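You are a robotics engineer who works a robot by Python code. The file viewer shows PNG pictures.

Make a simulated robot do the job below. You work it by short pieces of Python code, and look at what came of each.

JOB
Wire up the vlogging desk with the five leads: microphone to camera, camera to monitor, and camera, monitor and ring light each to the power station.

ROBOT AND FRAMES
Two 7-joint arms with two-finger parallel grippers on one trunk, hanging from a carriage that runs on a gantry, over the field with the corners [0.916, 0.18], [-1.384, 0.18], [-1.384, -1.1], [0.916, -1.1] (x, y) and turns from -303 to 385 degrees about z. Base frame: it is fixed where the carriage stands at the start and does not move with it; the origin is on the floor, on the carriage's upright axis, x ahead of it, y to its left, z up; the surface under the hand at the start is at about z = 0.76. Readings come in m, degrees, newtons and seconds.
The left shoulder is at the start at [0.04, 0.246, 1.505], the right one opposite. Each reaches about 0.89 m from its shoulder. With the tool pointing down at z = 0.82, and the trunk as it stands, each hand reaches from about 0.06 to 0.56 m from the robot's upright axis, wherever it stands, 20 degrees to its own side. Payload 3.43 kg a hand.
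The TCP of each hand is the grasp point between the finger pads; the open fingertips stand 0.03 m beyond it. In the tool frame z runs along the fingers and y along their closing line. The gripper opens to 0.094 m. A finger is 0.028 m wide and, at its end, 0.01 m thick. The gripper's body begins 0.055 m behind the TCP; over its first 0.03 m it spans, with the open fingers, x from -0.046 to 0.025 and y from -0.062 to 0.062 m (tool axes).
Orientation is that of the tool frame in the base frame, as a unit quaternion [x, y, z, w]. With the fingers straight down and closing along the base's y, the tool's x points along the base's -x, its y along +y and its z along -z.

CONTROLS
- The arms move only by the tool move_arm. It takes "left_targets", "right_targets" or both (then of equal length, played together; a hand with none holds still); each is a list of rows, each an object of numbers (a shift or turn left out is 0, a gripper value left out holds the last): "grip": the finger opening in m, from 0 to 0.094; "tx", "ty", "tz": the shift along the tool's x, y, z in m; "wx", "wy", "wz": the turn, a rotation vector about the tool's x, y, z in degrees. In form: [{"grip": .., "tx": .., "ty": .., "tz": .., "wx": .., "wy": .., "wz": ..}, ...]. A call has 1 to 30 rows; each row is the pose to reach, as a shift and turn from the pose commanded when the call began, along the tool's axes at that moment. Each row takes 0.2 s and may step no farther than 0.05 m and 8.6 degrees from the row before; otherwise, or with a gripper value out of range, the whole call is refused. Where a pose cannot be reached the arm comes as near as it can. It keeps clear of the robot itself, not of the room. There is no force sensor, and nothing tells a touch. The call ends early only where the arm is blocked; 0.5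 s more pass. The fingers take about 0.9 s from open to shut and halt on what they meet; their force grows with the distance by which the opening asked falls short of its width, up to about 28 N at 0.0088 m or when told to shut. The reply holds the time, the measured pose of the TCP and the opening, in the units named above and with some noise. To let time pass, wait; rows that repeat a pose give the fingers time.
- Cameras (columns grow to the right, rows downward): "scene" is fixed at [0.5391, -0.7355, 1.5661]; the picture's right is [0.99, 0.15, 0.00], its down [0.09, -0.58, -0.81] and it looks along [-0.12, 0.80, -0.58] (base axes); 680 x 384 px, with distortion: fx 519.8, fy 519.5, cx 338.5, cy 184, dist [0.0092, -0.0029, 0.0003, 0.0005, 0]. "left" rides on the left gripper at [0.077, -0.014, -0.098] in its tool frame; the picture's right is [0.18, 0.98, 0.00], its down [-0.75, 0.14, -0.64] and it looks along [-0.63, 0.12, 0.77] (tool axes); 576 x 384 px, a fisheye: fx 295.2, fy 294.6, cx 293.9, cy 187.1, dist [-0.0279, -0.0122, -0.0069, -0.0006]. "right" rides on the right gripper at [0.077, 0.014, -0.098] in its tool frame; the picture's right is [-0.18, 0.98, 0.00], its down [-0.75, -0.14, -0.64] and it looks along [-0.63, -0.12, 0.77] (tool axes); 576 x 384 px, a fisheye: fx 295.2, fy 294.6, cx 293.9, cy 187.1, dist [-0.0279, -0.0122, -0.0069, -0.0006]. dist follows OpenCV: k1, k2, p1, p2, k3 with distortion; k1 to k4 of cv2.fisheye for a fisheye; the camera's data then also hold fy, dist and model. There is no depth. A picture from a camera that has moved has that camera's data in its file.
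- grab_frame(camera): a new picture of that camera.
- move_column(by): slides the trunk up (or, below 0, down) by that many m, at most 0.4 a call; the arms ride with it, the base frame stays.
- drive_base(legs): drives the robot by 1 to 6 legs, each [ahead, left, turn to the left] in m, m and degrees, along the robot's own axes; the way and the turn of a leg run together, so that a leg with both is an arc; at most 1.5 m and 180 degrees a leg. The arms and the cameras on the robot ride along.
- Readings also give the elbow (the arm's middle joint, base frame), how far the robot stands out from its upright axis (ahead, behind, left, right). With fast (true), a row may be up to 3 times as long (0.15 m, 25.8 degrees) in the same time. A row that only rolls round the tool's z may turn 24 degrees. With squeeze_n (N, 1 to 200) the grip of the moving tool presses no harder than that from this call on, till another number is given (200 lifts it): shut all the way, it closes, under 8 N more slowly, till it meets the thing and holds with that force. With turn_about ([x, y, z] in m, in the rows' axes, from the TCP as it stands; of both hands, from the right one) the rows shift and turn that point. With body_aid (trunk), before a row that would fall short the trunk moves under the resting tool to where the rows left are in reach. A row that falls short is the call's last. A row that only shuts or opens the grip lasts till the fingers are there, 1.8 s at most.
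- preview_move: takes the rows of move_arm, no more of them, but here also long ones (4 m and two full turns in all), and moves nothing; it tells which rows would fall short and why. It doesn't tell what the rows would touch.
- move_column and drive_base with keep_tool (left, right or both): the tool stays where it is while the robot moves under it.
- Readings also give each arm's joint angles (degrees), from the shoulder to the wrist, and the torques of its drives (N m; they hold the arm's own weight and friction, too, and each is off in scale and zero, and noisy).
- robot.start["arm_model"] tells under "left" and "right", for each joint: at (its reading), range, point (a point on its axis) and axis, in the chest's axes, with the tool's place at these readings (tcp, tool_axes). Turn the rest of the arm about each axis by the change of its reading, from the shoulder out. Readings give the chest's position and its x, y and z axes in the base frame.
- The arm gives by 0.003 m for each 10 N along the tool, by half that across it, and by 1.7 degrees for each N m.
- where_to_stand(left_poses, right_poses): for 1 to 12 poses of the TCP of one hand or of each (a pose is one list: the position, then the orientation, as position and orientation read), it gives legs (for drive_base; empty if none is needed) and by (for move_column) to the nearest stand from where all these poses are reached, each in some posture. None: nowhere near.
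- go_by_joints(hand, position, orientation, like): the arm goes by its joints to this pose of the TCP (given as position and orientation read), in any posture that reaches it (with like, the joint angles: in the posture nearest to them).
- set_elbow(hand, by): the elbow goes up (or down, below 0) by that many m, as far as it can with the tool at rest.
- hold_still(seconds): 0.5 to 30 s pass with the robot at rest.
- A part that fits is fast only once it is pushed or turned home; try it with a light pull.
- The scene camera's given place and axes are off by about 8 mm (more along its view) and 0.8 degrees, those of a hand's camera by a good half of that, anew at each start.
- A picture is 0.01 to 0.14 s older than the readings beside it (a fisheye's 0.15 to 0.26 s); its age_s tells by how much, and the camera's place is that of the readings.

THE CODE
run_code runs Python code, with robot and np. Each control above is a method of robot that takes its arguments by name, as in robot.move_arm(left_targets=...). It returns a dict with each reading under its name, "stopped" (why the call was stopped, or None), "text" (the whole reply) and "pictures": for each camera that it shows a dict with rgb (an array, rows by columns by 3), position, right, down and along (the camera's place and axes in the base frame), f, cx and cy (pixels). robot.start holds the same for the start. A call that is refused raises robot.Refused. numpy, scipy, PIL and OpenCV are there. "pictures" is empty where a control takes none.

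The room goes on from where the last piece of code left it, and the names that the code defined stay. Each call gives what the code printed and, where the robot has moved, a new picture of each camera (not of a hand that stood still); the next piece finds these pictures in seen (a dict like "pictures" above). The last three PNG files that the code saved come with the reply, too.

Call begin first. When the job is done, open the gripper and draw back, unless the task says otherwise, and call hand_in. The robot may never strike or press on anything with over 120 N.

Request:
begin()

```text
The code runs in /workdir/runs/start0.
time: 0.0
left_position: [0.23, 0.3168, 1.0427]
left_orientation: [0.0, 1.0, 0.0, 0.001]
left_finger_gap: 0.0937
left_joint angles: [-33.3, 3.5, 4.3, 131.9, 31.1, -100.3, -32.3]
left_joint torques: [0.0, 1.4, 1.05, 8.84, 0.0, -0.05, -0.03]
left_elbow: [-0.1204, 0.2682, 1.2051]
right_position: [0.5134, 0.0178, 1.1146]
right_orientation: [0.0, 1.0, 0.0, 0.0]
right_finger_gap: 0.0939
right_joint angles: [26.5, -11.8, -31.1, 79.2, 13.5, -108.3, 19.9]
right_joint torques: [15.46, -7.63, 1.0, 8.72, 0.04, -0.04, 0.11]
right_elbow: [0.2107, -0.1603, 1.2241]
trunk travel left (down, up): [-0.738, 0.043]
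robot x, y, heading: [0.002, -0.0014, 0.1]
stands out: [0.562, 0.183, 0.379, 0.314]
chest position: [0.0006, -0.0004, 1.506]
chest axes: [[1.0, 0.0, 0.0], [0.0, 1.0, 0.0], [0.0, 0.0, 1.0]]
at 0 s; pictures: scene, right, left
```

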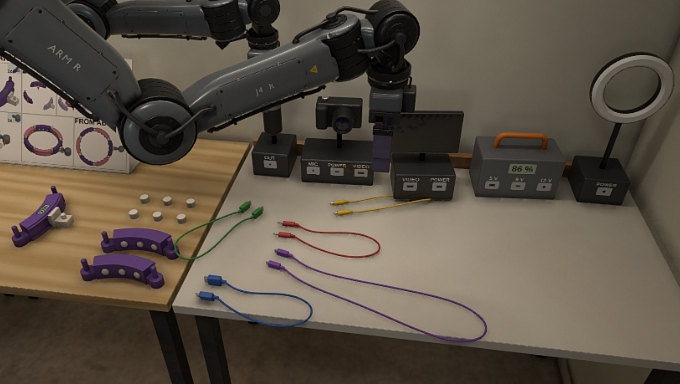

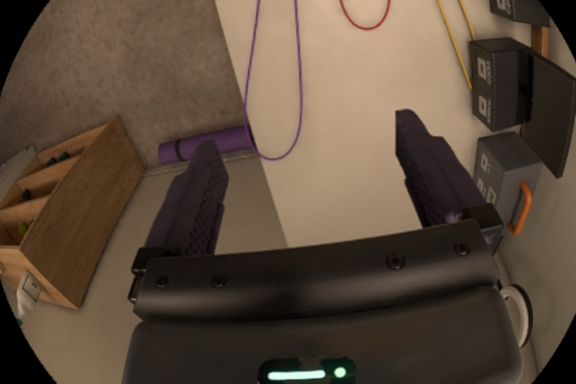

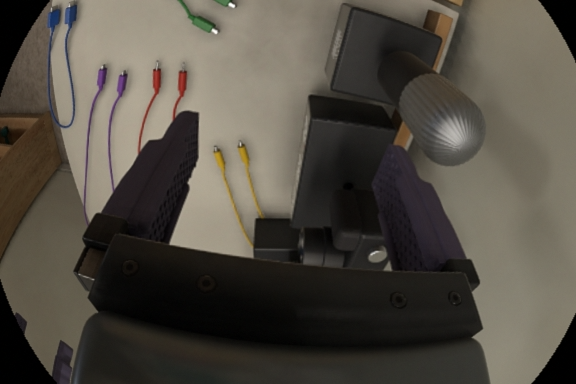

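```python
import json
from PIL import Image
s=robot.start
for k,v in s.items():
    if k not in('pictures','text'): print(k,':',v)
for c,p in s['pictures'].items():
    print(c,{k:v for k,v in p.items() if k!='rgb'})
im=Image.fromarray(s['pictures']['scene']['rgb'])
im.crop((240,80,680,230)).resize((1760,600),Image.LANCZOS).save('a.png')
im.crop((160,180,500,350)).resize((1700,850),Image.LANCZOS).save('b.png')
```

```text
stopped : None
time : 0.0
left_position : [0.23, 0.3168, 1.0427]
left_orientation : [0.0, 1.0, 0.0, 0.001]
left_finger_gap : 0.0937
left_joint angles : [-33.3, 3.5, 4.3, 131.9, 31.1, -100.3, -32.3]
left_joint torques : [0.0, 1.4, 1.05, 8.84, 0.0, -0.05, -0.03]
left_elbow : [-0.1204, 0.2682, 1.2051]
right_position : [0.5134, 0.0178, 1.1146]
right_orientation : [0.0, 1.0, 0.0, 0.0]
right_finger_gap : 0.0939
right_joint angles : [26.5, -11.8, -31.1, 79.2, 13.5, -108.3, 19.9]
right_joint torques : [15.46, -7.63, 1.0, 8.72, 0.04, -0.04, 0.11]
right_elbow : [0.2107, -0.1603, 1.2241]
trunk travel left (down, up) : [-0.738, 0.043]
robot x, y, heading : [0.002, -0.0014, 0.1]
stands out : [0.562, 0.183, 0.379, 0.314]
chest position : [0.0006, -0.0004, 1.506]
chest axes : [[1.0, 0.0, 0.0], [0.0, 1.0, 0.0], [0.0, 0.0, 1.0]]
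arm_model : {'left': {'at': [-33.27, 3.54, 4.26, 131.9, 31.06, -100.29, -32.29], 'range': [[-66.0, 170.0], [-23.0, 147.0], [-147.0, 147.0], [2.0, 144.0], [-84.0, 84.0], [-115.0, 115.0], [-172.0, 172.0]], 'point': [[0.04, 0.1732, 0.0], [0.04, 0.2462, 0.0], [-0.0156, 0.2524, -0.0848], [-0.1193, 0.2694, -0.2997], [0.1651, 0.2763, -0.2872], [0.2301, 0.3174, -0.2732], [0.2301, 0.3174, -0.3282]], 'axis': [[0.0, -1.0, 0.0], [0.8361, 0.0, -0.5485], [0.5475, -0.0617, 0.8345], [0.0284, -0.9953, -0.0922], [-0.151, -0.0954, 0.9839], [0.5341, -0.8454, 0.0], [0.0, 0.0, 1.0]], 'slides': [False, False, False, False, False, False, False], 'tcp': [0.2301, 0.3174, -0.4632], 'tool_axes': [[-1.0, 0.0, 0.0], [0.0, 1.0, 0.0], [0.0, 0.0, -1.0]]}, 'right': {'at': [26.49, -11.81, -31.05, 79.24, 13.5, -108.26, 19.93], 'range': [[-66.0, 170.0], [-23.0, 147.0], [-147.0, 147.0], [2.0, 144.0], [-84.0, 84.0], [-115.0, 115.0], [-172.0, 172.0]], 'point': [[0.04, -0.1732, 0.0], [0.04, -0.2462, 0.0], [0.0844, -0.2254, -0.089], [0.2104, -0.161, -0.2819], [0.4428, -0.0065, -0.2254], [0.5126, 0.0188, -0.2009], [0.5126, 0.0188, -0.2559]], 'axis': [[0.0, -1.0, 0.0], [-0.895, 0.0, -0.4461], [0.4366, 0.2047, -0.8761], [0.5399, -0.8386, 0.0731], [0.2945, 0.1068, -0.9497], [0.3408, -0.9401, 0.0], [-0.0001, 0.0, -1.0]], 'slides': [False, False, False, False, False, False, False], 'tcp': [0.5126, 0.0188, -0.3909], 'tool_axes': [[-1.0, 0.0001, 0.0001], [0.0001, 1.0, 0.0], [-0.0001, 0.0, -1.0]]}}
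scene {'position': array([ 0.5391, -0.7355,  1.5661]), 'right': array([0.9893, 0.146 , 0.    ]), 'down': array([ 0.0852, -0.5773, -0.8121]), 'along': array([-0.1186,  0.8034, -0.5835]), 'f': 519.8, 'cx': 338.5, 'cy': 184.0, 'fy': 519.5, 'dist': array([ 0.0092, -0.0029,  0.0003,  0.0005,  0.    ]), 'model': 'radial', 'age_s': 0.103}
right {'position': array([0.4359, 0.032 , 1.2125]), 'right': array([0.1843, 0.9829, 0.    ]), 'down': array([ 0.7543, -0.1414,  0.641 ]), 'along': array([ 0.6301, -0.118 , -0.7676]), 'f': 295.2, 'cx': 293.9, 'cy': 187.1, 'fy': 294.6, 'dist': array([-0.0279, -0.0122, -0.0069, -0.0006]), 'model': 'fisheye', 'age_s': 0.201}
left {'position': array([0.1527, 0.3037, 1.1405]), 'right': array([-0.1852,  0.9827,  0.0015]), 'down': array([0.7533, 0.141 , 0.6424]), 'along': array([ 0.6311,  0.1201, -0.7663]), 'f': 295.2, 'cx': 293.9, 'cy': 187.1, 'fy': 294.6, 'dist': array([-0.0279, -0.0122, -0.0069, -0.0006]), 'model': 'fisheye', 'age_s': 0.2}
at 0 s; pictures: a.png, b.png
```

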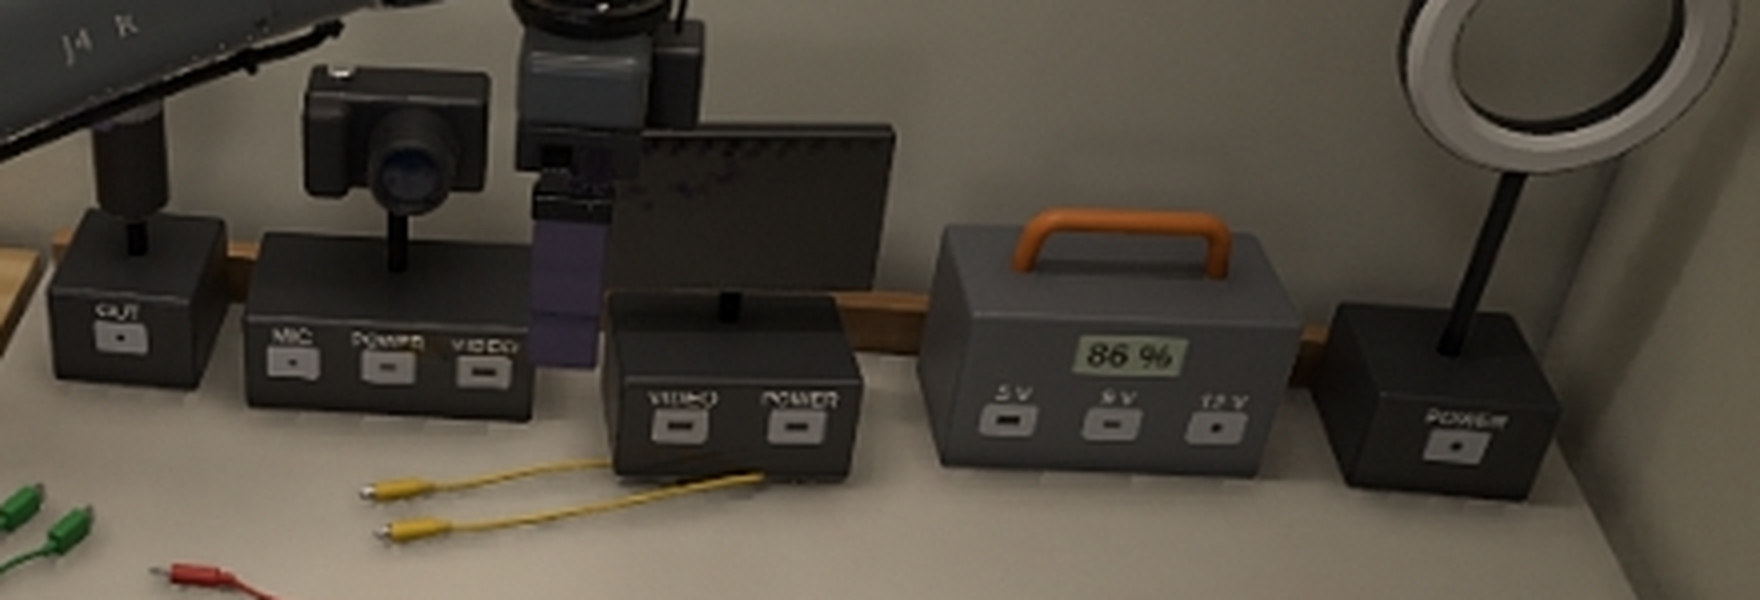

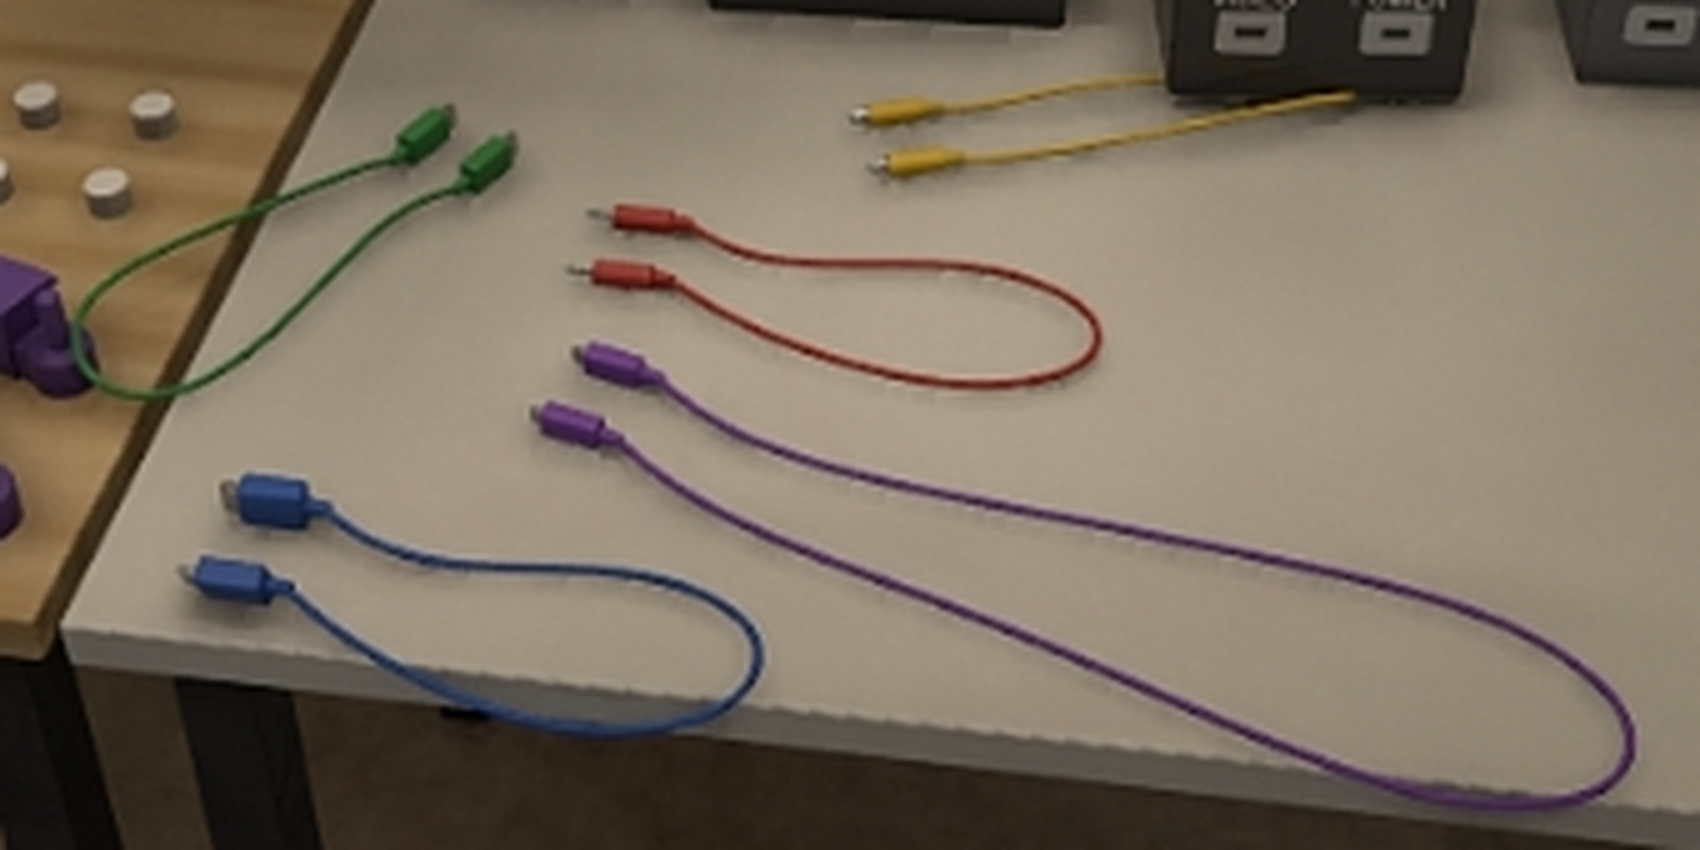

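```python
lib=r'''
import numpy as np, cv2, pickle, os
from PIL import Image, ImageDraw
from scipy.spatial.transform import Rotation as Rot, Slerp
from scipy.optimize import least_squares
np.set_printoptions(precision=4,suppress=True,linewidth=160)
def Kof(p): return np.array([[p['f'],0,p['cx']],[0,p['fy'],p['cy']],[0,0,1.]])
def Rof(p):
    M=np.array([p['right'],p['down'],p['along']]).T
    u,s,vt=np.linalg.svd(M); return u@vt
def unproj(p,uv):
    uv=np.array(uv,float).reshape(-1,1,2)
    if p['model']=='fisheye':
        x=(uv[:,0,0]-p['cx'])/p['f']; y=(uv[:,0,1]-p['cy'])/p['fy']
        td=np.hypot(x,y); t=td.copy(); k=p['dist']
        for i in range(20):
            t=td/(1+k[0]*t**2+k[1]*t**4+k[2]*t**6+k[3]*t**8)
        s=np.sin(t)/np.maximum(td,1e-12)
        return np.c_[x*s,y*s,np.cos(t)]
    n=cv2.undistortPoints(uv,Kof(p),np.array(p['dist'],float)).reshape(-1,2)
    d=np.c_[n,np.ones(len(n))]
    return d/np.linalg.norm(d,axis=1)[:,None]
def projc(p,X):
    X=np.array(X,float).reshape(-1,3); k=p['dist']
    if p['model']=='fisheye':
        r=np.hypot(X[:,0],X[:,1]); t=np.arctan2(r,X[:,2])
        td=t*(1+k[0]*t**2+k[1]*t**4+k[2]*t**6+k[3]*t**8); s=td/np.maximum(r,1e-12)
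        return np.c_[p['f']*X[:,0]*s+p['cx'],p['fy']*X[:,1]*s+p['cy']]
    x=X[:,0]/X[:,2];y=X[:,1]/X[:,2];r2=x*x+y*y
    c=1+k[0]*r2+k[1]*r2**2+k[4]*r2**3
    xd=x*c+2*k[2]*x*y+k[3]*(r2+2*x*x); yd=y*c+k[2]*(r2+2*y*y)+2*k[3]*x*y
    return np.c_[p['f']*xd+p['cx'],p['fy']*yd+p['cy']]
def ray(p,uv): return unproj(p,uv)@Rof(p).T
def proj(p,X): return projc(p,(np.array(X,float).reshape(-1,3)-p['position'])@Rof(p))
def onplane(p,uv,val,ax=2):
    d=ray(p,uv); t=(val-p['position'][ax])/d[:,ax]
    return p['position']+d*t[:,None]
def tri(obs):
    A=np.zeros((3,3));b=np.zeros(3)
    for p,uv in obs:
        d=ray(p,uv)[0];M=np.eye(3)-np.outer(d,d);A+=M;b+=M@p['position']
    X=np.linalg.solve(A,b)
    return X,[np.round(proj(p,X)[0]-uv,1).tolist() for p,uv in obs]
def zoom(p,box,name,k=4,gamma=1.0,grid=20,marks=None):
    rgb=p['rgb'] if isinstance(p,dict) else p
    x0,y0,x1,y1=[int(v) for v in box]
    a=(255*(np.asarray(rgb)/255.)**gamma).astype(np.uint8)
    im=Image.fromarray(a).crop((x0,y0,x1,y1)).resize(((x1-x0)*k,(y1-y0)*k),Image.BICUBIC)
    d=ImageDraw.Draw(im)
    if grid:
        for x in range(-(-x0//grid)*grid,x1,grid):
            X=(x-x0+.5)*k; d.line([(X,0),(X,8)],fill=(255,255,0)); d.text((X+2,8),str(x),fill=(255,255,0))
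            for y in range(-(-y0//grid)*grid,y1,grid):
                Y=(y-y0+.5)*k; d.point([(X,Y),(X+1,Y),(X-1,Y),(X,Y+1),(X,Y-1)],fill=(0,255,255))
        for y in range(-(-y0//grid)*grid,y1,grid):
            Y=(y-y0+.5)*k; d.line([(0,Y),(8,Y)],fill=(255,255,0)); d.text((10,Y-5),str(y),fill=(255,255,0))
    if marks is not None:
        for u,v in marks:
            X=(u-x0+.5)*k;Y=(v-y0+.5)*k
            d.line([(X-4,Y),(X+4,Y)],fill=(255,0,255));d.line([(X,Y-4),(X,Y+4)],fill=(255,0,255))
    if name: im.save(name)
    return im
'''
open('lib.py','w').write(lib); exec(lib)
S0=robot.start['pictures']['scene']; L0=robot.start['pictures']['left']; R0=robot.start['pictures']['right']
for n,uv in dict(deskFL=(172,306),deskBL=(254,143),micBL=(254,174),micBR=(289,176),camBL=(303,181),camBR=(372,184),monBL=(394,199),monBR=(452,200),psBL=(476,196),psBR=(553,198),rlBL=(577,201),rlBR=(622,204),deskF=(680,345),deskR=(655,230)).items():
    print(n,onplane(S0,uv,0.76))
for n,uv in dict(g1=(245,207),g2=(257,212),r1=(289,223),r2=(285,234),p1=(283,253),p2=(274,265),b1=(215,280),b2=(206,296),y1=(340,202),y2=(344,212)).items():
    print(n,onplane(S0,uv,0.765))
zoom(L0,(20,0,300,200),'a.png',5)
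zoom(R0,(420,0,576,240),'b.png',5,0.7)
```

```text
deskFL [[ 0.1067 -0.0884  0.76  ]]
deskBL [[0.0951 0.5452 0.76  ]]
micBL [[0.1402 0.387  0.76  ]]
micBR [[0.2368 0.3916 0.76  ]]
camBL [[0.2792 0.3741 0.76  ]]
camBR [[0.4634 0.3873 0.76  ]]
monBL [[0.5251 0.33   0.76  ]]
monBR [[0.6714 0.3474 0.76  ]]
psBL [[0.7329 0.3737 0.76  ]]
psBR [[0.9267 0.3938 0.76  ]]
rlBL [[0.9844 0.3896 0.76  ]]
rlBR [[1.0932 0.3933 0.76  ]]
deskF [[ 1.0749 -0.0386  0.76  ]]
deskR [[1.1407 0.2995 0.76  ]]
g1 [[0.1605 0.2365 0.765 ]]
g2 [[0.1954 0.2216 0.765 ]]
r1 [[0.2825 0.192  0.765 ]]
r2 [[0.2822 0.1517 0.765 ]]
p1 [[0.2924 0.0885 0.765 ]]
p2 [[0.2818 0.0489 0.765 ]]
b1 [[ 0.1702 -0.0123  0.765 ]]
b2 [[ 0.167  -0.0575  0.765 ]]
y1 [[0.3914 0.2911 0.765 ]]
y2 [[0.4069 0.2527 0.765 ]]
at 0 s; pictures: a.png, b.png
```

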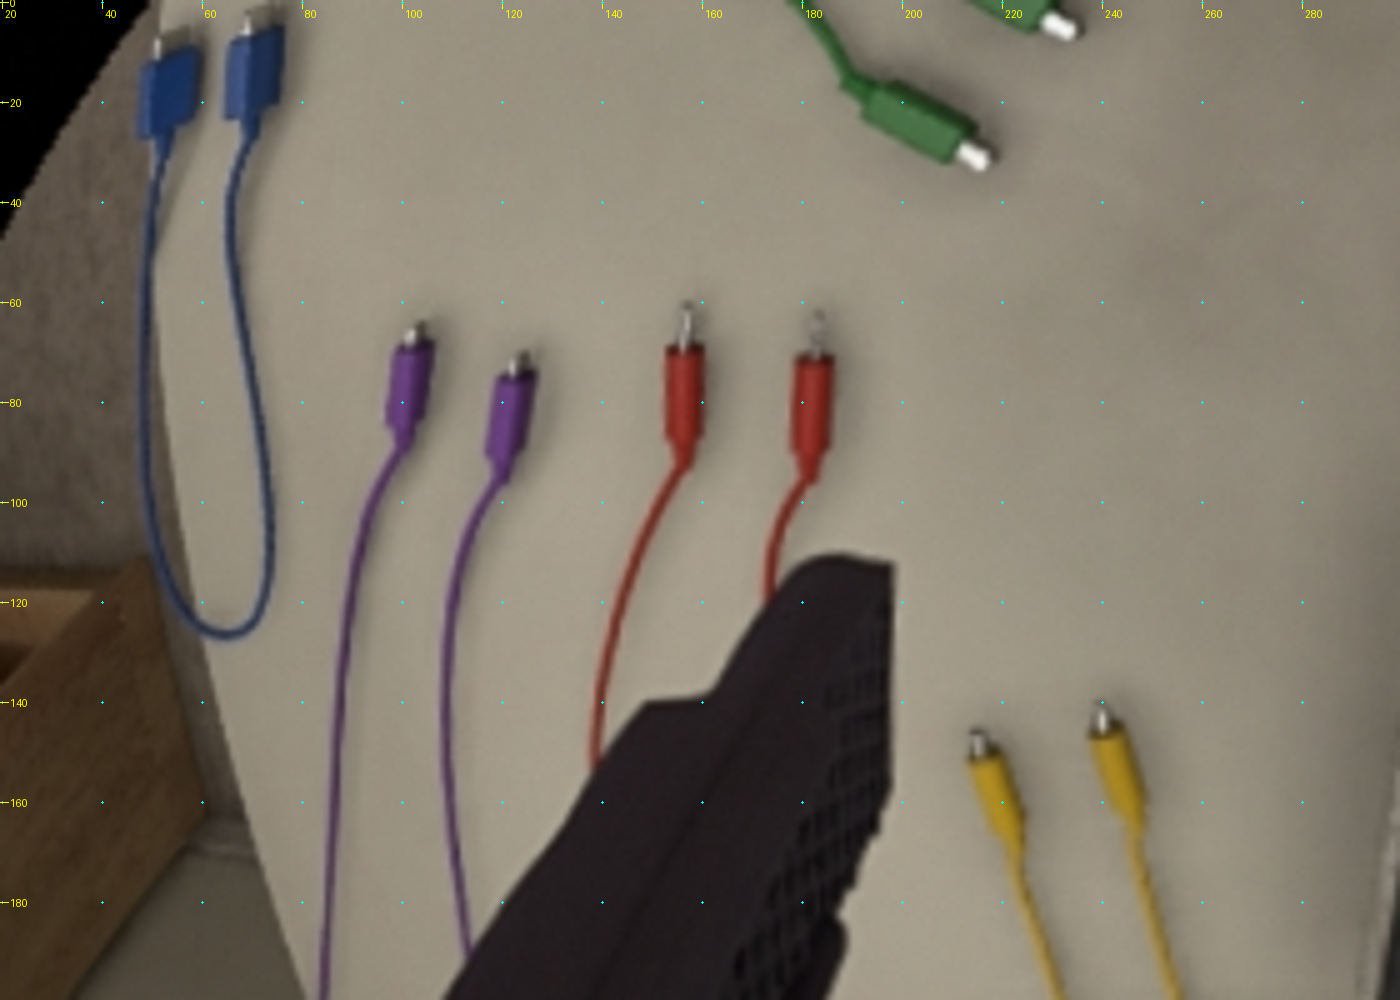

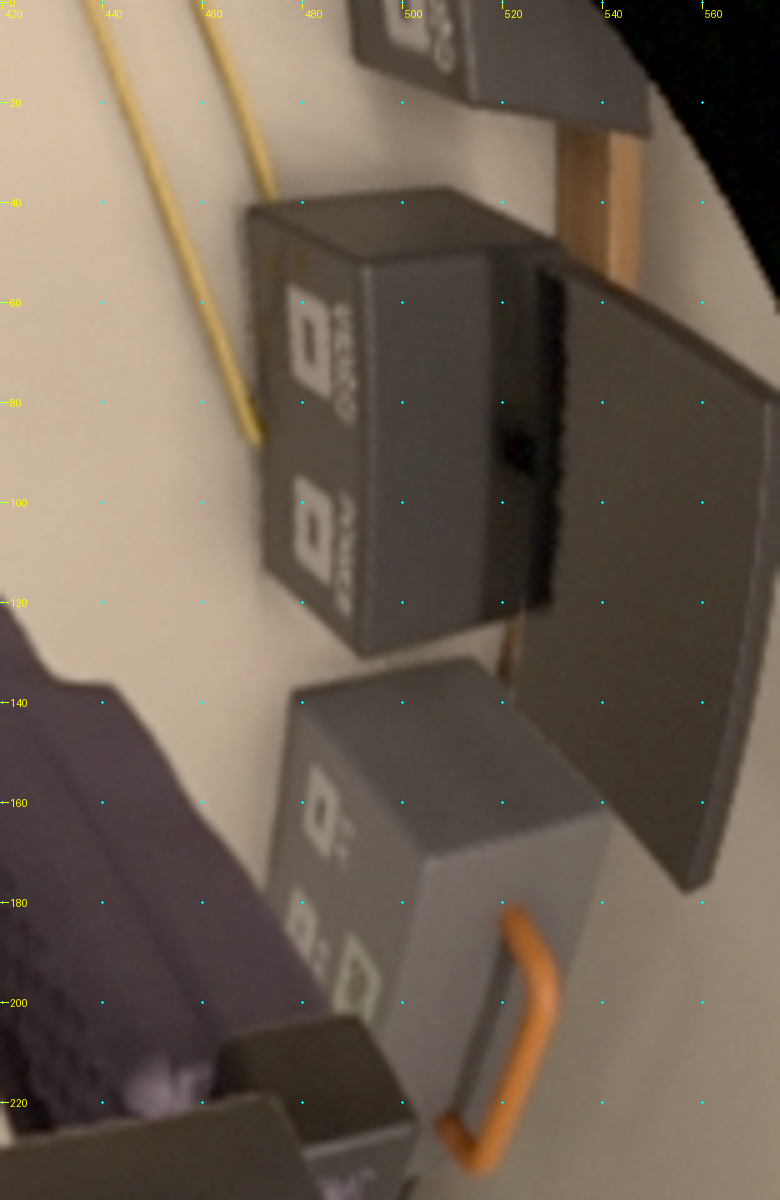

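```python
r=robot.drive_base(legs=[[0.3,-0.28,0],[0,0,90],[0,-0.25,0]])
print(r['text'])
```

```text
time: 8.0
left_position: [0.242, -0.0399, 1.0427]
left_orientation: [-0.701, 0.713, 0.0, 0.0]
left_finger_gap: 0.0937
left_joint angles: [-33.3, 3.5, 4.3, 131.9, 31.1, -100.3, -32.3]
left_joint torques: [0.19, 1.73, 1.26, 8.75, 0.02, -0.03, 0.06]
left_elbow: [0.2837, -0.3889, 1.2049]
right_position: [0.5458, 0.2388, 1.1139]
right_orientation: [-0.7, 0.714, 0.001, 0.001]
right_finger_gap: 0.0939
right_joint angles: [26.5, -11.8, -31.0, 79.2, 13.5, -108.3, 19.9]
right_joint torques: [15.93, -7.45, 0.94, 8.96, 0.04, -0.08, 0.13]
right_elbow: [0.7207, -0.0694, 1.2241]
trunk travel left (down, up): [-0.738, 0.043]
robot x, y, heading: [0.5546, -0.2726, 89.0]
stands out: [0.562, 0.183, 0.379, 0.314]
chest position: [0.556, -0.2743, 1.506]
chest axes: [[0.0167, 0.9999, 0.0], [-0.9999, 0.0167, -0.0001], [-0.0001, 0.0, 1.0]]
at 8 s; pictures: scene, right, left
```

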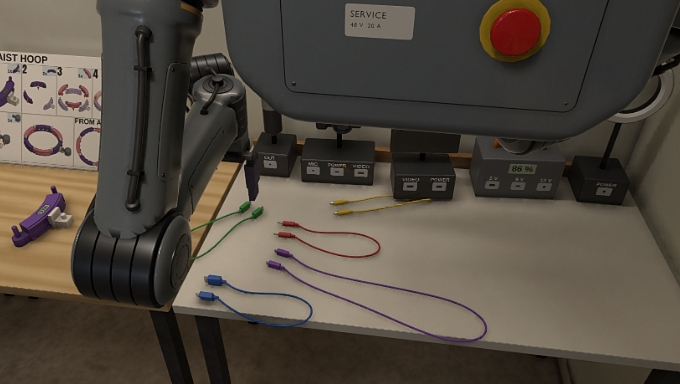

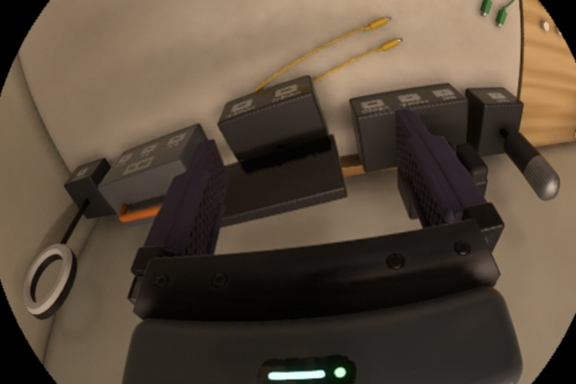

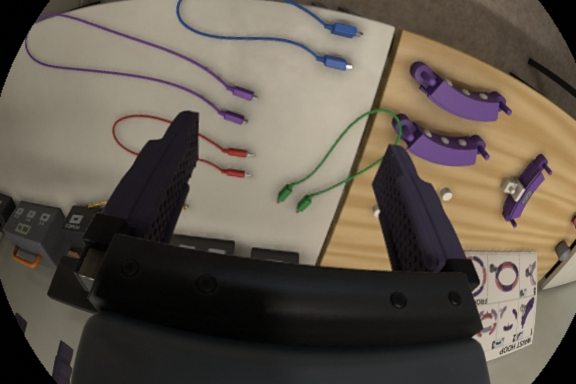

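```python
lib2=r'''
def Rt(yaw,tilt=0,roll=0):
    a=np.radians(yaw);t=np.radians(tilt)
    f=np.array([np.cos(a),np.sin(a),0]);Z=np.array([0,0,1.])
    z=f*np.sin(t)-Z*np.cos(t); x=-(f*np.cos(t)+Z*np.sin(t)); y=np.cross(z,x)
    return Rot.from_rotvec(f*np.radians(roll)).as_matrix()@np.array([x,y,z]).T
ST={}; CMD={}
def upd(r):
    for k,v in r.items():
        if k not in('pictures','text'): ST[k]=v
    return r
def meas(h,r=None):
    r=ST if r is None else r
    return np.array(r[h+'_position']),Rot.from_quat(r[h+'_orientation']).as_matrix()
def sync(h=None):
    for hh in ([h] if h else ['left','right']): CMD[hh]=meas(hh)
def rows_for(h,P,R,step=0.03,dstep=7.5,n=None):
    p0,R0_=CMD[h]
    dp=R0_.T@(np.array(P)-p0); w=Rot.from_matrix(R0_.T@R).as_rotvec(degrees=True)
    if n is None: n=int(max(1,np.ceil(np.linalg.norm(dp)/step),np.ceil(np.linalg.norm(w)/dstep)))
    return [dict(tx=float(dp[0]*i/n),ty=float(dp[1]*i/n),tz=float(dp[2]*i/n),wx=float(w[0]*i/n),wy=float(w[1]*i/n),wz=float(w[2]*i/n)) for i in range(1,n+1)]
def prev(h,P,R):
    r=robot.preview_move(**{h+'_targets':rows_for(h,P,R,0.06,12)[:30]}); return r['text']
class Stop(Exception): pass
def go(h,P=None,R=None,grip=None,step=0.03,dstep=7.5,quiet=False,tol=0.006,**kw):
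    P=CMD[h][0] if P is None else np.array(P,float); R=CMD[h][1] if R is None else R
    rows=rows_for(h,P,R,step,dstep)
    if len(rows)>30:
        p0,R0_=CMD[h]; Rm=R0_@Rot.from_rotvec(Rot.from_matrix(R0_.T@R).as_rotvec()/2).as_matrix()
        go(h,(p0+P)/2,Rm,grip,step,dstep,True,tol,**kw); return go(h,P,R,grip,step,dstep,quiet,tol,**kw)
    if grip is not None:
        for q in rows:q['grip']=float(grip)
    r=upd(robot.move_arm(**{h+'_targets':rows},**kw))
    pm,Rm=meas(h); e=pm-P; ew=Rot.from_matrix(Rm@R.T).as_rotvec(degrees=True)
    CMD[h]=(P.copy(),R.copy())
    if not quiet: print(h,'at',pm,'err mm',np.round(e*1000,1),'deg',np.round(ew,2),'gap',r[h+'_finger_gap'],'q',r[h+'_joint angles'])
    if r['stopped'] or np.linalg.norm(e)>tol or np.linalg.norm(ew)>3:
        print('!!',r['text']); sync(h); raise Stop(str(r['stopped']))
    return r
def rel(h,d,**kw): return go(h,CMD[h][0]+np.array(d,float),**kw)
PICS=[]
def snap(h,n=1,wait=True):
    acc=[];ps=[];qs=[]
    if wait: upd(robot.hold_still(seconds=0.5))
    for i in range(n):
        r=robot.grab_frame(camera=h); upd(r); p=dict(r['pictures'][h]); acc.append(p['rgb'].astype(np.float32))
        if h!='scene': ps.append(ST[h+'_position']); qs.append(ST[h+'_orientation'])
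    p['rgb']=np.clip(np.mean(acc,0)+.5,0,255).astype(np.uint8); p['cam']=h
    if h!='scene':
        p['tp']=np.mean(ps,0); p['tR']=Rot.from_quat(qs).mean().as_matrix(); p['cmd']=CMD[h]; p['q']=ST[h+'_joint angles']
    p['all']={k:meas(k) for k in('left','right')}
    p['id']=len(PICS); PICS.append(p); return p
'''
open('lib2.py','w').write(lib2); exec(lib2)
upd(r); sync()
g=robot.grab_frame(camera='right'); print(g.keys()); print(g['text'])
print(prev('right',[0.6,0.17,0.92],Rt(90,30)))
```

```text
dict_keys(['stopped', 'text', 'taken', 'pictures'])
taken
every row is in reach
at 8 s; pictures: scene
```

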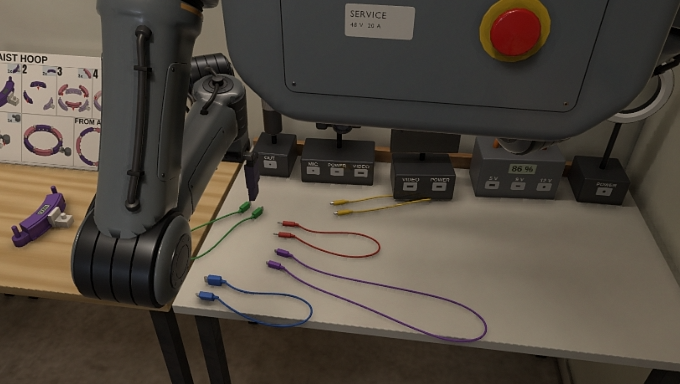

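```python
def snap(h,n=3,wait=True):
    acc=[];ps=[];Rs=[]
    if wait: upd(robot.hold_still(seconds=0.5))
    for i in range(n):
        r=robot.grab_frame(camera=h); p=dict(r['pictures'][h]); acc.append(p['rgb'].astype(np.float32))
        ps.append(p['position']); Rs.append(Rof(p))
    p['rgb']=np.clip(np.mean(acc,0)+.5,0,255).astype(np.uint8); p['cam']=h
    p['ps']=np.array(ps); p['nP']=np.mean(ps,0); p['nR']=Rot.from_matrix(np.array(Rs)).mean().as_matrix()
    p['position']=p['nP']; p['right'],p['down'],p['along']=p['nR'].T
    if h!='scene':
        p['tp'],p['tR']=meas(h); p['cmd']=CMD[h]; p['q']=ST[h+'_joint angles']
    p['all']={k:meas(k) for k in('left','right')}
    p['id']=len(PICS); PICS.append(p); return p
def show(p,name='a.png',k=3,box=(60,0,516,270),gamma=0.8,**kw):
    return zoom(p,box,name,k,gamma,**kw)
go('right',[0.6,0.17,1.05],Rt(90,15))
go('right',[0.6,0.24,0.87],Rt(90,35))
p=snap('right',4); print(p['ps'],p['tp']); show(p)
```

```text
right at [0.6009 0.1685 1.0505] err mm [ 0.9 -1.5  0.5] deg [0.19 0.08 0.01] gap 0.0939 q [8.9, 5.9, -41.1, 101.0, 15.5, -92.3, 25.0]
right at [0.5982 0.2372 0.8695] err mm [-1.8 -2.8 -0.5] deg [-0.44 -0.1   0.31] gap 0.0939 q [14.3, 0.9, -47.7, 58.8, 18.9, -42.1, 31.9]
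[[0.5846 0.1169 0.9072]
 [0.5846 0.1169 0.9072]
 [0.5846 0.1169 0.9072]
 [0.5846 0.1169 0.9072]] [0.5989 0.2363 0.8696]
at 11 s; pictures: scene, right, a.png
```

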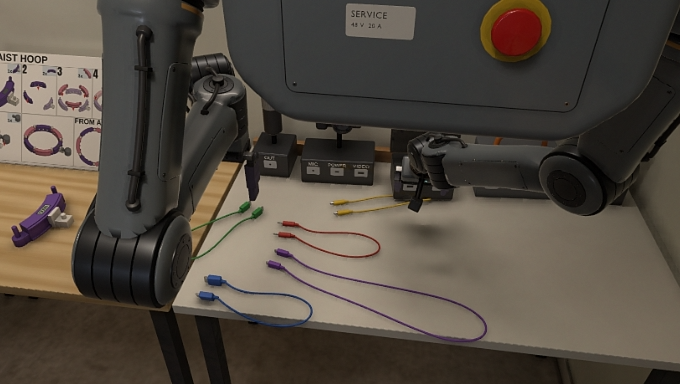

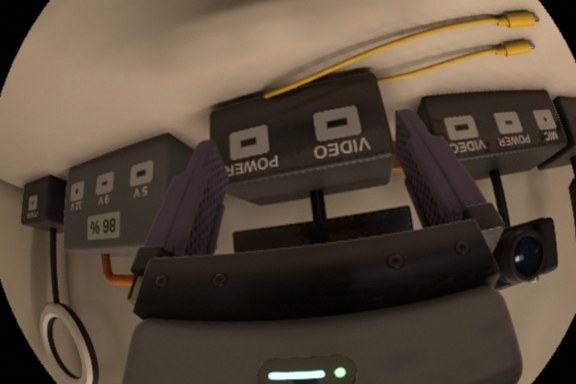

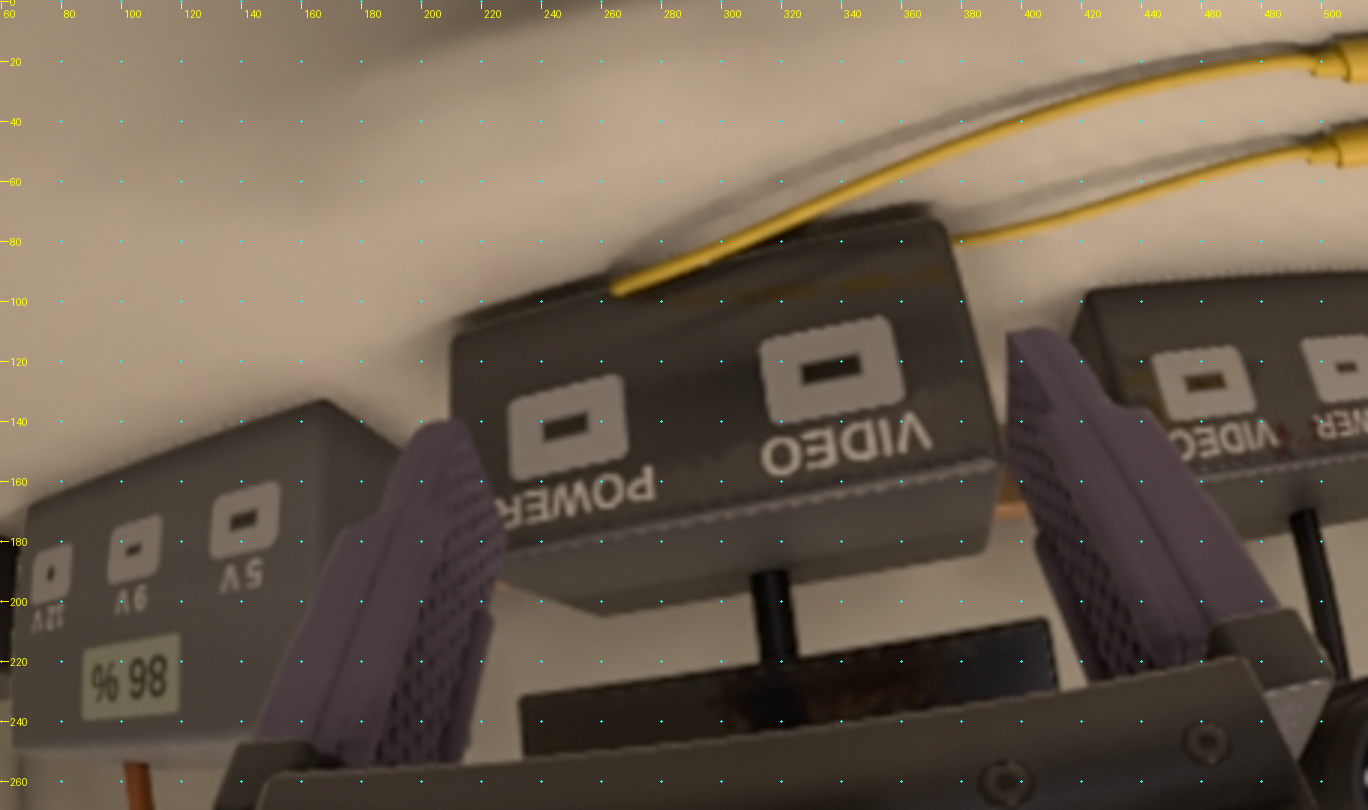

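```python
A=[];B=[]
for i in range(10):
    r=upd(robot.hold_still(seconds=0.5)); g=robot.grab_frame(camera='right')['pictures']['right']
    A.append(list(r['right_position'])+list(Rot.from_matrix(meas('right')[1]@CMD['right'][1].T).as_rotvec(degrees=True))+list(g['position'])+list(Rot.from_matrix(Rof(g)@p['nR'].T).as_rotvec(degrees=True))); B.append(g['rgb'].astype(float))
    print(r['right_joint angles'],r['right_joint torques'],r['robot x, y, heading'],r['chest position'])
A=np.array(A);print(A);print(A.std(0)); print(np.std(B,0).mean())
g1=robot.grab_frame(camera='right')['pictures']['right'];g2=robot.grab_frame(camera='right')['pictures']['right'];print(np.abs(g1['rgb'].astype(float)-g2['rgb']).mean())
```

```text
[14.3, 1.1, -47.6, 59.0, 18.7, -42.2, 31.9] [11.4, -4.9, 2.39, 8.32, 0.62, 0.42, 0.12] [0.5552, -0.2746, 89.1] [0.5558, -0.2747, 1.5057]
[14.3, 1.1, -47.6, 59.0, 18.7, -42.2, 31.9] [11.03, -4.9, 2.21, 8.01, 0.58, 0.46, 0.12] [0.5552, -0.2746, 89.1] [0.5558, -0.2747, 1.5057]
[14.3, 1.1, -47.6, 59.0, 18.7, -42.2, 31.9] [11.41, -4.66, 2.2, 8.14, 0.64, 0.43, 0.13] [0.5552, -0.2746, 89.1] [0.5558, -0.2747, 1.5057]
[14.3, 1.0, -47.6, 59.0, 18.7, -42.2, 31.9] [11.58, -4.86, 2.33, 8.31, 0.57, 0.38, 0.1] [0.5552, -0.2746, 89.1] [0.5558, -0.2747, 1.5057]
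[14.3, 1.0, -47.6, 59.0, 18.7, -42.2, 31.9] [11.5, -5.01, 2.18, 8.35, 0.62, 0.43, 0.06] [0.5552, -0.2746, 89.1] [0.5558, -0.2747, 1.5057]
[14.3, 1.0, -47.6, 59.0, 18.7, -42.2, 31.9] [11.47, -4.98, 2.23, 8.45, 0.63, 0.47, 0.11] [0.5552, -0.2746, 89.1] [0.5558, -0.2747, 1.5057]
[14.3, 1.1, -47.6, 59.0, 18.7, -42.2, 31.9] [11.48, -4.92, 2.21, 8.3, 0.61, 0.43, 0.15] [0.5552, -0.2746, 89.1] [0.5558, -0.2747, 1.5057]
[14.3, 1.0, -47.6, 59.0, 18.7, -42.2, 31.9] [11.41, -4.94, 1.99, 8.51, 0.59, 0.44, 0.13] [0.5552, -0.2746, 89.1] [0.5558, -0.2747, 1.5057]
[14.3, 1.1, -47.6, 59.0, 18.7, -42.2, 31.9] [11.45, -4.97, 2.02, 8.16, 0.61, 0.49, 0.12] [0.5552, -0.2746, 89.1] [0.5558, -0.2747, 1.5057]
[14.3, 1.0, -47.6, 59.0, 18.7, -42.2, 31.9] [11.25, -4.46, 2.3, 8.38, 0.57, 0.43, 0.09] [0.5552, -0.2746, 89.1] [0.5558, -0.2747, 1.5057]
[[ 0.5989  0.2363  0.8697 -0.437  -0.0975  0.3092  0.5847  0.1169  0.9073 -0.0091 -0.0116 -0.0005]
 [ 0.5989  0.2363  0.8697 -0.437  -0.0975  0.3092  0.5847  0.1168  0.9072 -0.0153 -0.0112 -0.0004]
 [ 0.5989  0.2363  0.8697 -0.437  -0.0975  0.3092  0.5847  0.1168  0.9072 -0.0153 -0.0112 -0.0004]
 [ 0.5989  0.2363  0.8697 -0.437  -0.0975  0.3092  0.5846  0.1168  0.9073 -0.0122 -0.0049  0.0012]
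 [ 0.5989  0.2363  0.8697 -0.437  -0.0975  0.3092  0.5846  0.1168  0.9072 -0.0149 -0.0049  0.0016]
 [ 0.5989  0.2363  0.8697 -0.437  -0.0975  0.3092  0.5846  0.1168  0.9072 -0.0126 -0.0105  0.0019]
 [ 0.5989  0.2363  0.8697 -0.437  -0.0975  0.3092  0.5846  0.1168  0.9072 -0.0126 -0.0112 -0.0008]
 [ 0.5989  0.2363  0.8697 -0.437  -0.0975  0.3092  0.5846  0.1168  0.9072 -0.0153 -0.0077  0.0016]
 [ 0.5989  0.2363  0.8697 -0.437  -0.0975  0.3092  0.5846  0.1168  0.9072 -0.0126 -0.0112 -0.0008]
 [ 0.5989  0.2363  0.8697 -0.437  -0.0975  0.3092  0.5846  0.1168  0.9072 -0.0126 -0.0085 -0.0015]]
[0.     0.     0.     0.     0.     0.     0.     0.     0.     0.0019 0.0025 0.0012]
1.932316287079604
1.0642978997878085
at 17 s; pictures: scene
```

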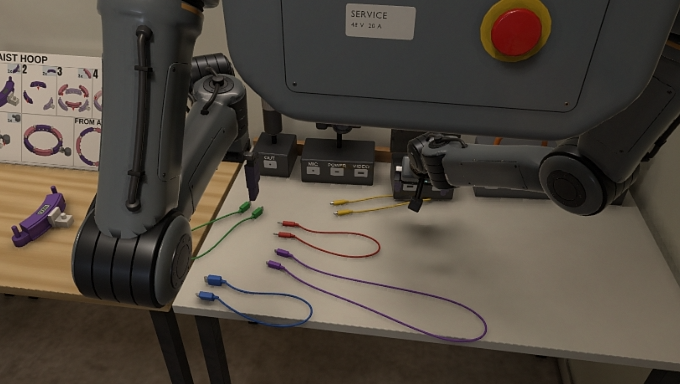

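```python
def sheet(ps,name,k=2,box=(90,0,490,260),cols=2,gamma=0.8,grid=20,marks=None):
    ims=[zoom(p,box,None,k,gamma,grid,None if marks is None else marks[i]) for i,p in enumerate(ps)]
    w,h=ims[0].size; rows=-(-len(ims)//cols); S=Image.new('RGB',(w*cols,h*rows))
    for i,im in enumerate(ims):
        ImageDraw.Draw(im).text((w-60,h-14),'#%s'%ps[i].get('id',''),fill=(0,255,0)); S.paste(im,((i%cols)*w,(i//cols)*h))
    S.save(name)
ps=[]
for P,R in [([0.72,0.25,0.86],Rt(80,35)),([0.82,0.27,0.85],Rt(90,35)),([0.9,0.27,0.86],Rt(100,25)),([0.97,0.27,0.85],Rt(85,35))]:
    go('right',P,R); ps.append(snap('right'))
sheet(ps,'a.png')
for q in PICS: print(q['tR'].T@(q['nP']-q['tp']),Rot.from_matrix(q['tR'].T@q['nR']).as_rotvec(degrees=True))
```

```text
right at [0.7224 0.2477 0.8612] err mm [ 2.4 -2.3  1.2] deg [-0.15  0.08  0.07] gap 0.0939 q [11.1, 9.4, -38.6, 63.4, 15.3, -41.6, 36.6]
right at [0.8188 0.2693 0.8499] err mm [-1.2 -0.7 -0.1] deg [-0.2  -0.23 -0.07] gap 0.0939 q [12.9, 17.7, -29.9, 58.9, -4.4, -30.8, 35.5]
right at [0.8975 0.2706 0.8577] err mm [-2.5  0.6 -2.3] deg [ 0.03 -0.14  0.03] gap 0.0939 q [19.6, 24.3, -24.0, 51.4, -28.1, -30.7, 33.8]
right at [0.9683 0.2696 0.8477] err mm [-1.7 -0.4 -2.3] deg [-0.41  0.12  0.36] gap 0.0939 q [14.8, 25.2, -19.5, 49.5, -14.5, -22.0, 36.1]
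[ 0.0769  0.0149 -0.0987] [-28.9523 -34.9502  96.0032]
[ 0.0766  0.0129 -0.0982] [-28.9463 -34.7854  96.1132]
[ 0.0762  0.0143 -0.0976] [-29.1087 -34.8822  96.1225]
[ 0.0779  0.0136 -0.0994] [-29.1205 -34.8351  96.0787]
[ 0.0777  0.0129 -0.0985] [-29.0359 -34.9986  96.0375]
at 23 s; pictures: scene, right, a.png
```

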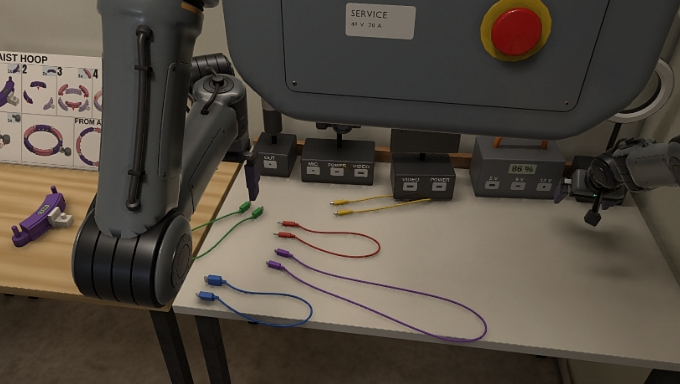

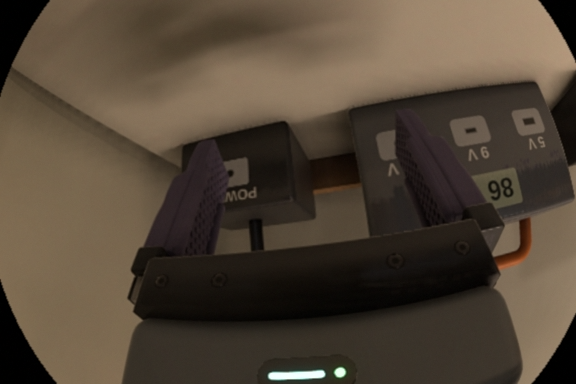

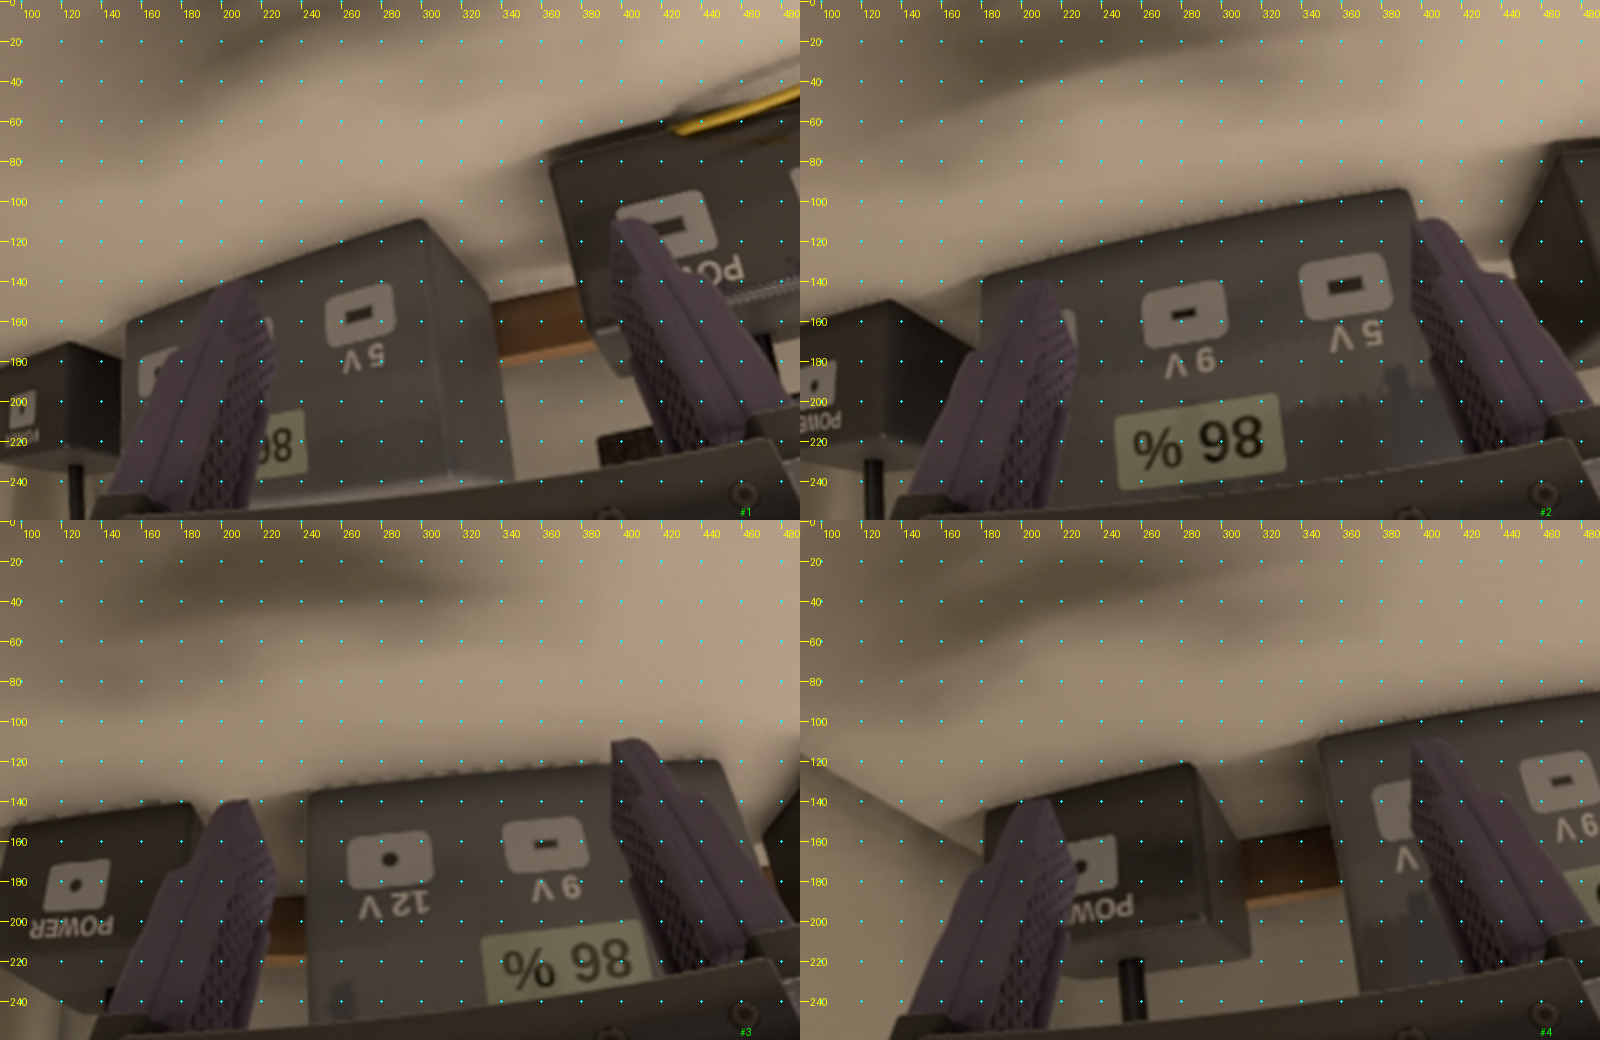

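```python
ps=[]
for P,R in [([1.0,0.29,0.84],Rt(70,35)),([0.88,0.28,0.87],Rt(110,30,-20)),([0.80,0.27,0.86],Rt(65,30,20)),([0.78,0.22,0.90],Rt(90,15)),([0.66,0.24,0.86],Rt(115,35)),([0.62,0.25,0.83],Rt(90,45))]:
    try:
        go('right',P,R); ps.append(snap('right'))
    except Stop: break
sheet(ps,'a.png')
go('right',[0.78,0.15,0.95],Rt(90,25))
ps=[]
go('left',[0.26,0.15,1.0],Rt(90,20))
for P,R in [([0.2,0.27,0.86],Rt(90,35)),([0.28,0.27,0.86],Rt(110,30,-15)),([0.34,0.27,0.85],Rt(90,40)),([0.40,0.26,0.88],Rt(70,20,15)),([0.5,0.22,0.86],Rt(60,35)),([0.45,0.28,0.84],Rt(100,45))]:
    try:
        go('left',P,R); ps.append(snap('left'))
    except Stop: break
sheet(ps,'b.png')
```

```text
right at [1.0005 0.2879 0.838 ] err mm [ 0.5 -2.1 -2. ] deg [0.08 0.05 0.3 ] gap 0.0939 q [21.7, 20.1, -17.2, 36.3, -5.8, -22.2, 38.8]
right at [0.8782 0.2793 0.8682] err mm [-1.8 -0.7 -1.8] deg [-0.39 -0.12  0.42] gap 0.0939 q [16.9, 26.5, -39.3, 60.8, -4.4, -34.0, 19.4]
right at [0.7985 0.2695 0.8614] err mm [-1.5 -0.5  1.4] deg [-0.45 -0.03  0.05] gap 0.0939 q [8.5, 10.1, -14.6, 62.4, -7.0, -32.9, 52.1]
right at [0.7798 0.2191 0.9005] err mm [-0.2 -0.9  0.5] deg [-0.06 -0.05  0.4 ] gap 0.0939 q [9.5, 14.7, -18.7, 75.4, -27.7, -62.6, 44.1]
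right at [0.6599 0.2396 0.8607] err mm [-0.1 -0.4  0.7] deg [-0.24 -0.08  0.09] gap 0.0939 q [13.9, 13.4, -40.6, 63.8, -10.4, -31.3, 26.6]
right at [0.6203 0.2507 0.8302] err mm [0.3 0.7 0.2] deg [0.   0.16 0.24] gap 0.0939 q [15.4, -4.0, -43.8, 41.0, 23.4, -19.0, 29.9]
right at [0.7785 0.1494 0.9509] err mm [-1.5 -0.6  0.9] deg [0.07 0.03 0.25] gap 0.0939 q [-10.0, 17.9, -16.9, 101.3, -10.0, -62.0, 31.8]
left at [0.2603 0.1479 0.9973] err mm [ 0.3 -2.1 -2.7] deg [-0.13 -0.01  0.08] gap 0.0937 q [-10.7, -9.7, 13.9, 108.9, 5.5, -76.9, -21.3]
left at [0.1996 0.2699 0.8606] err mm [-0.4 -0.1  0.6] deg [0.15 0.08 0.02] gap 0.0937 q [11.2, -4.5, 31.5, 60.4, -10.1, -36.8, -23.8]
left at [0.2802 0.2703 0.8587] err mm [ 0.2  0.3 -1.3] deg [ 0.12  0.12 -0.15] gap 0.0937 q [8.2, -6.6, 19.3, 63.1, -5.1, -37.9, 8.2]
left at [0.3403 0.2706 0.8485] err mm [ 0.3  0.6 -1.5] deg [-0.08  0.02  0.18] gap 0.0937 q [5.5, -4.8, 3.2, 60.4, 3.1, -25.6, -5.9]
left at [0.4001 0.2596 0.8785] err mm [ 0.1 -0.4 -1.5] deg [ 0.1  -0.15 -0.1 ] gap 0.0937 q [10.0, -2.9, -18.0, 64.0, 21.8, -51.4, -23.3]
left at [0.5003 0.2203 0.8605] err mm [0.3 0.3 0.5] deg [0.22 0.18 0.1 ] gap 0.0937 q [1.5, -8.8, -7.3, 66.2, -5.9, -36.1, -19.1]
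left at [0.4481 0.2813 0.8401] err mm [-1.9  1.3  0.1] deg [-0.28  0.    0.11] gap 0.0937 q [15.7, -7.5, -27.3, 40.0, 27.3, -18.0, 21.5]
at 54 s; pictures: scene, right, left, a.png, b.png
```

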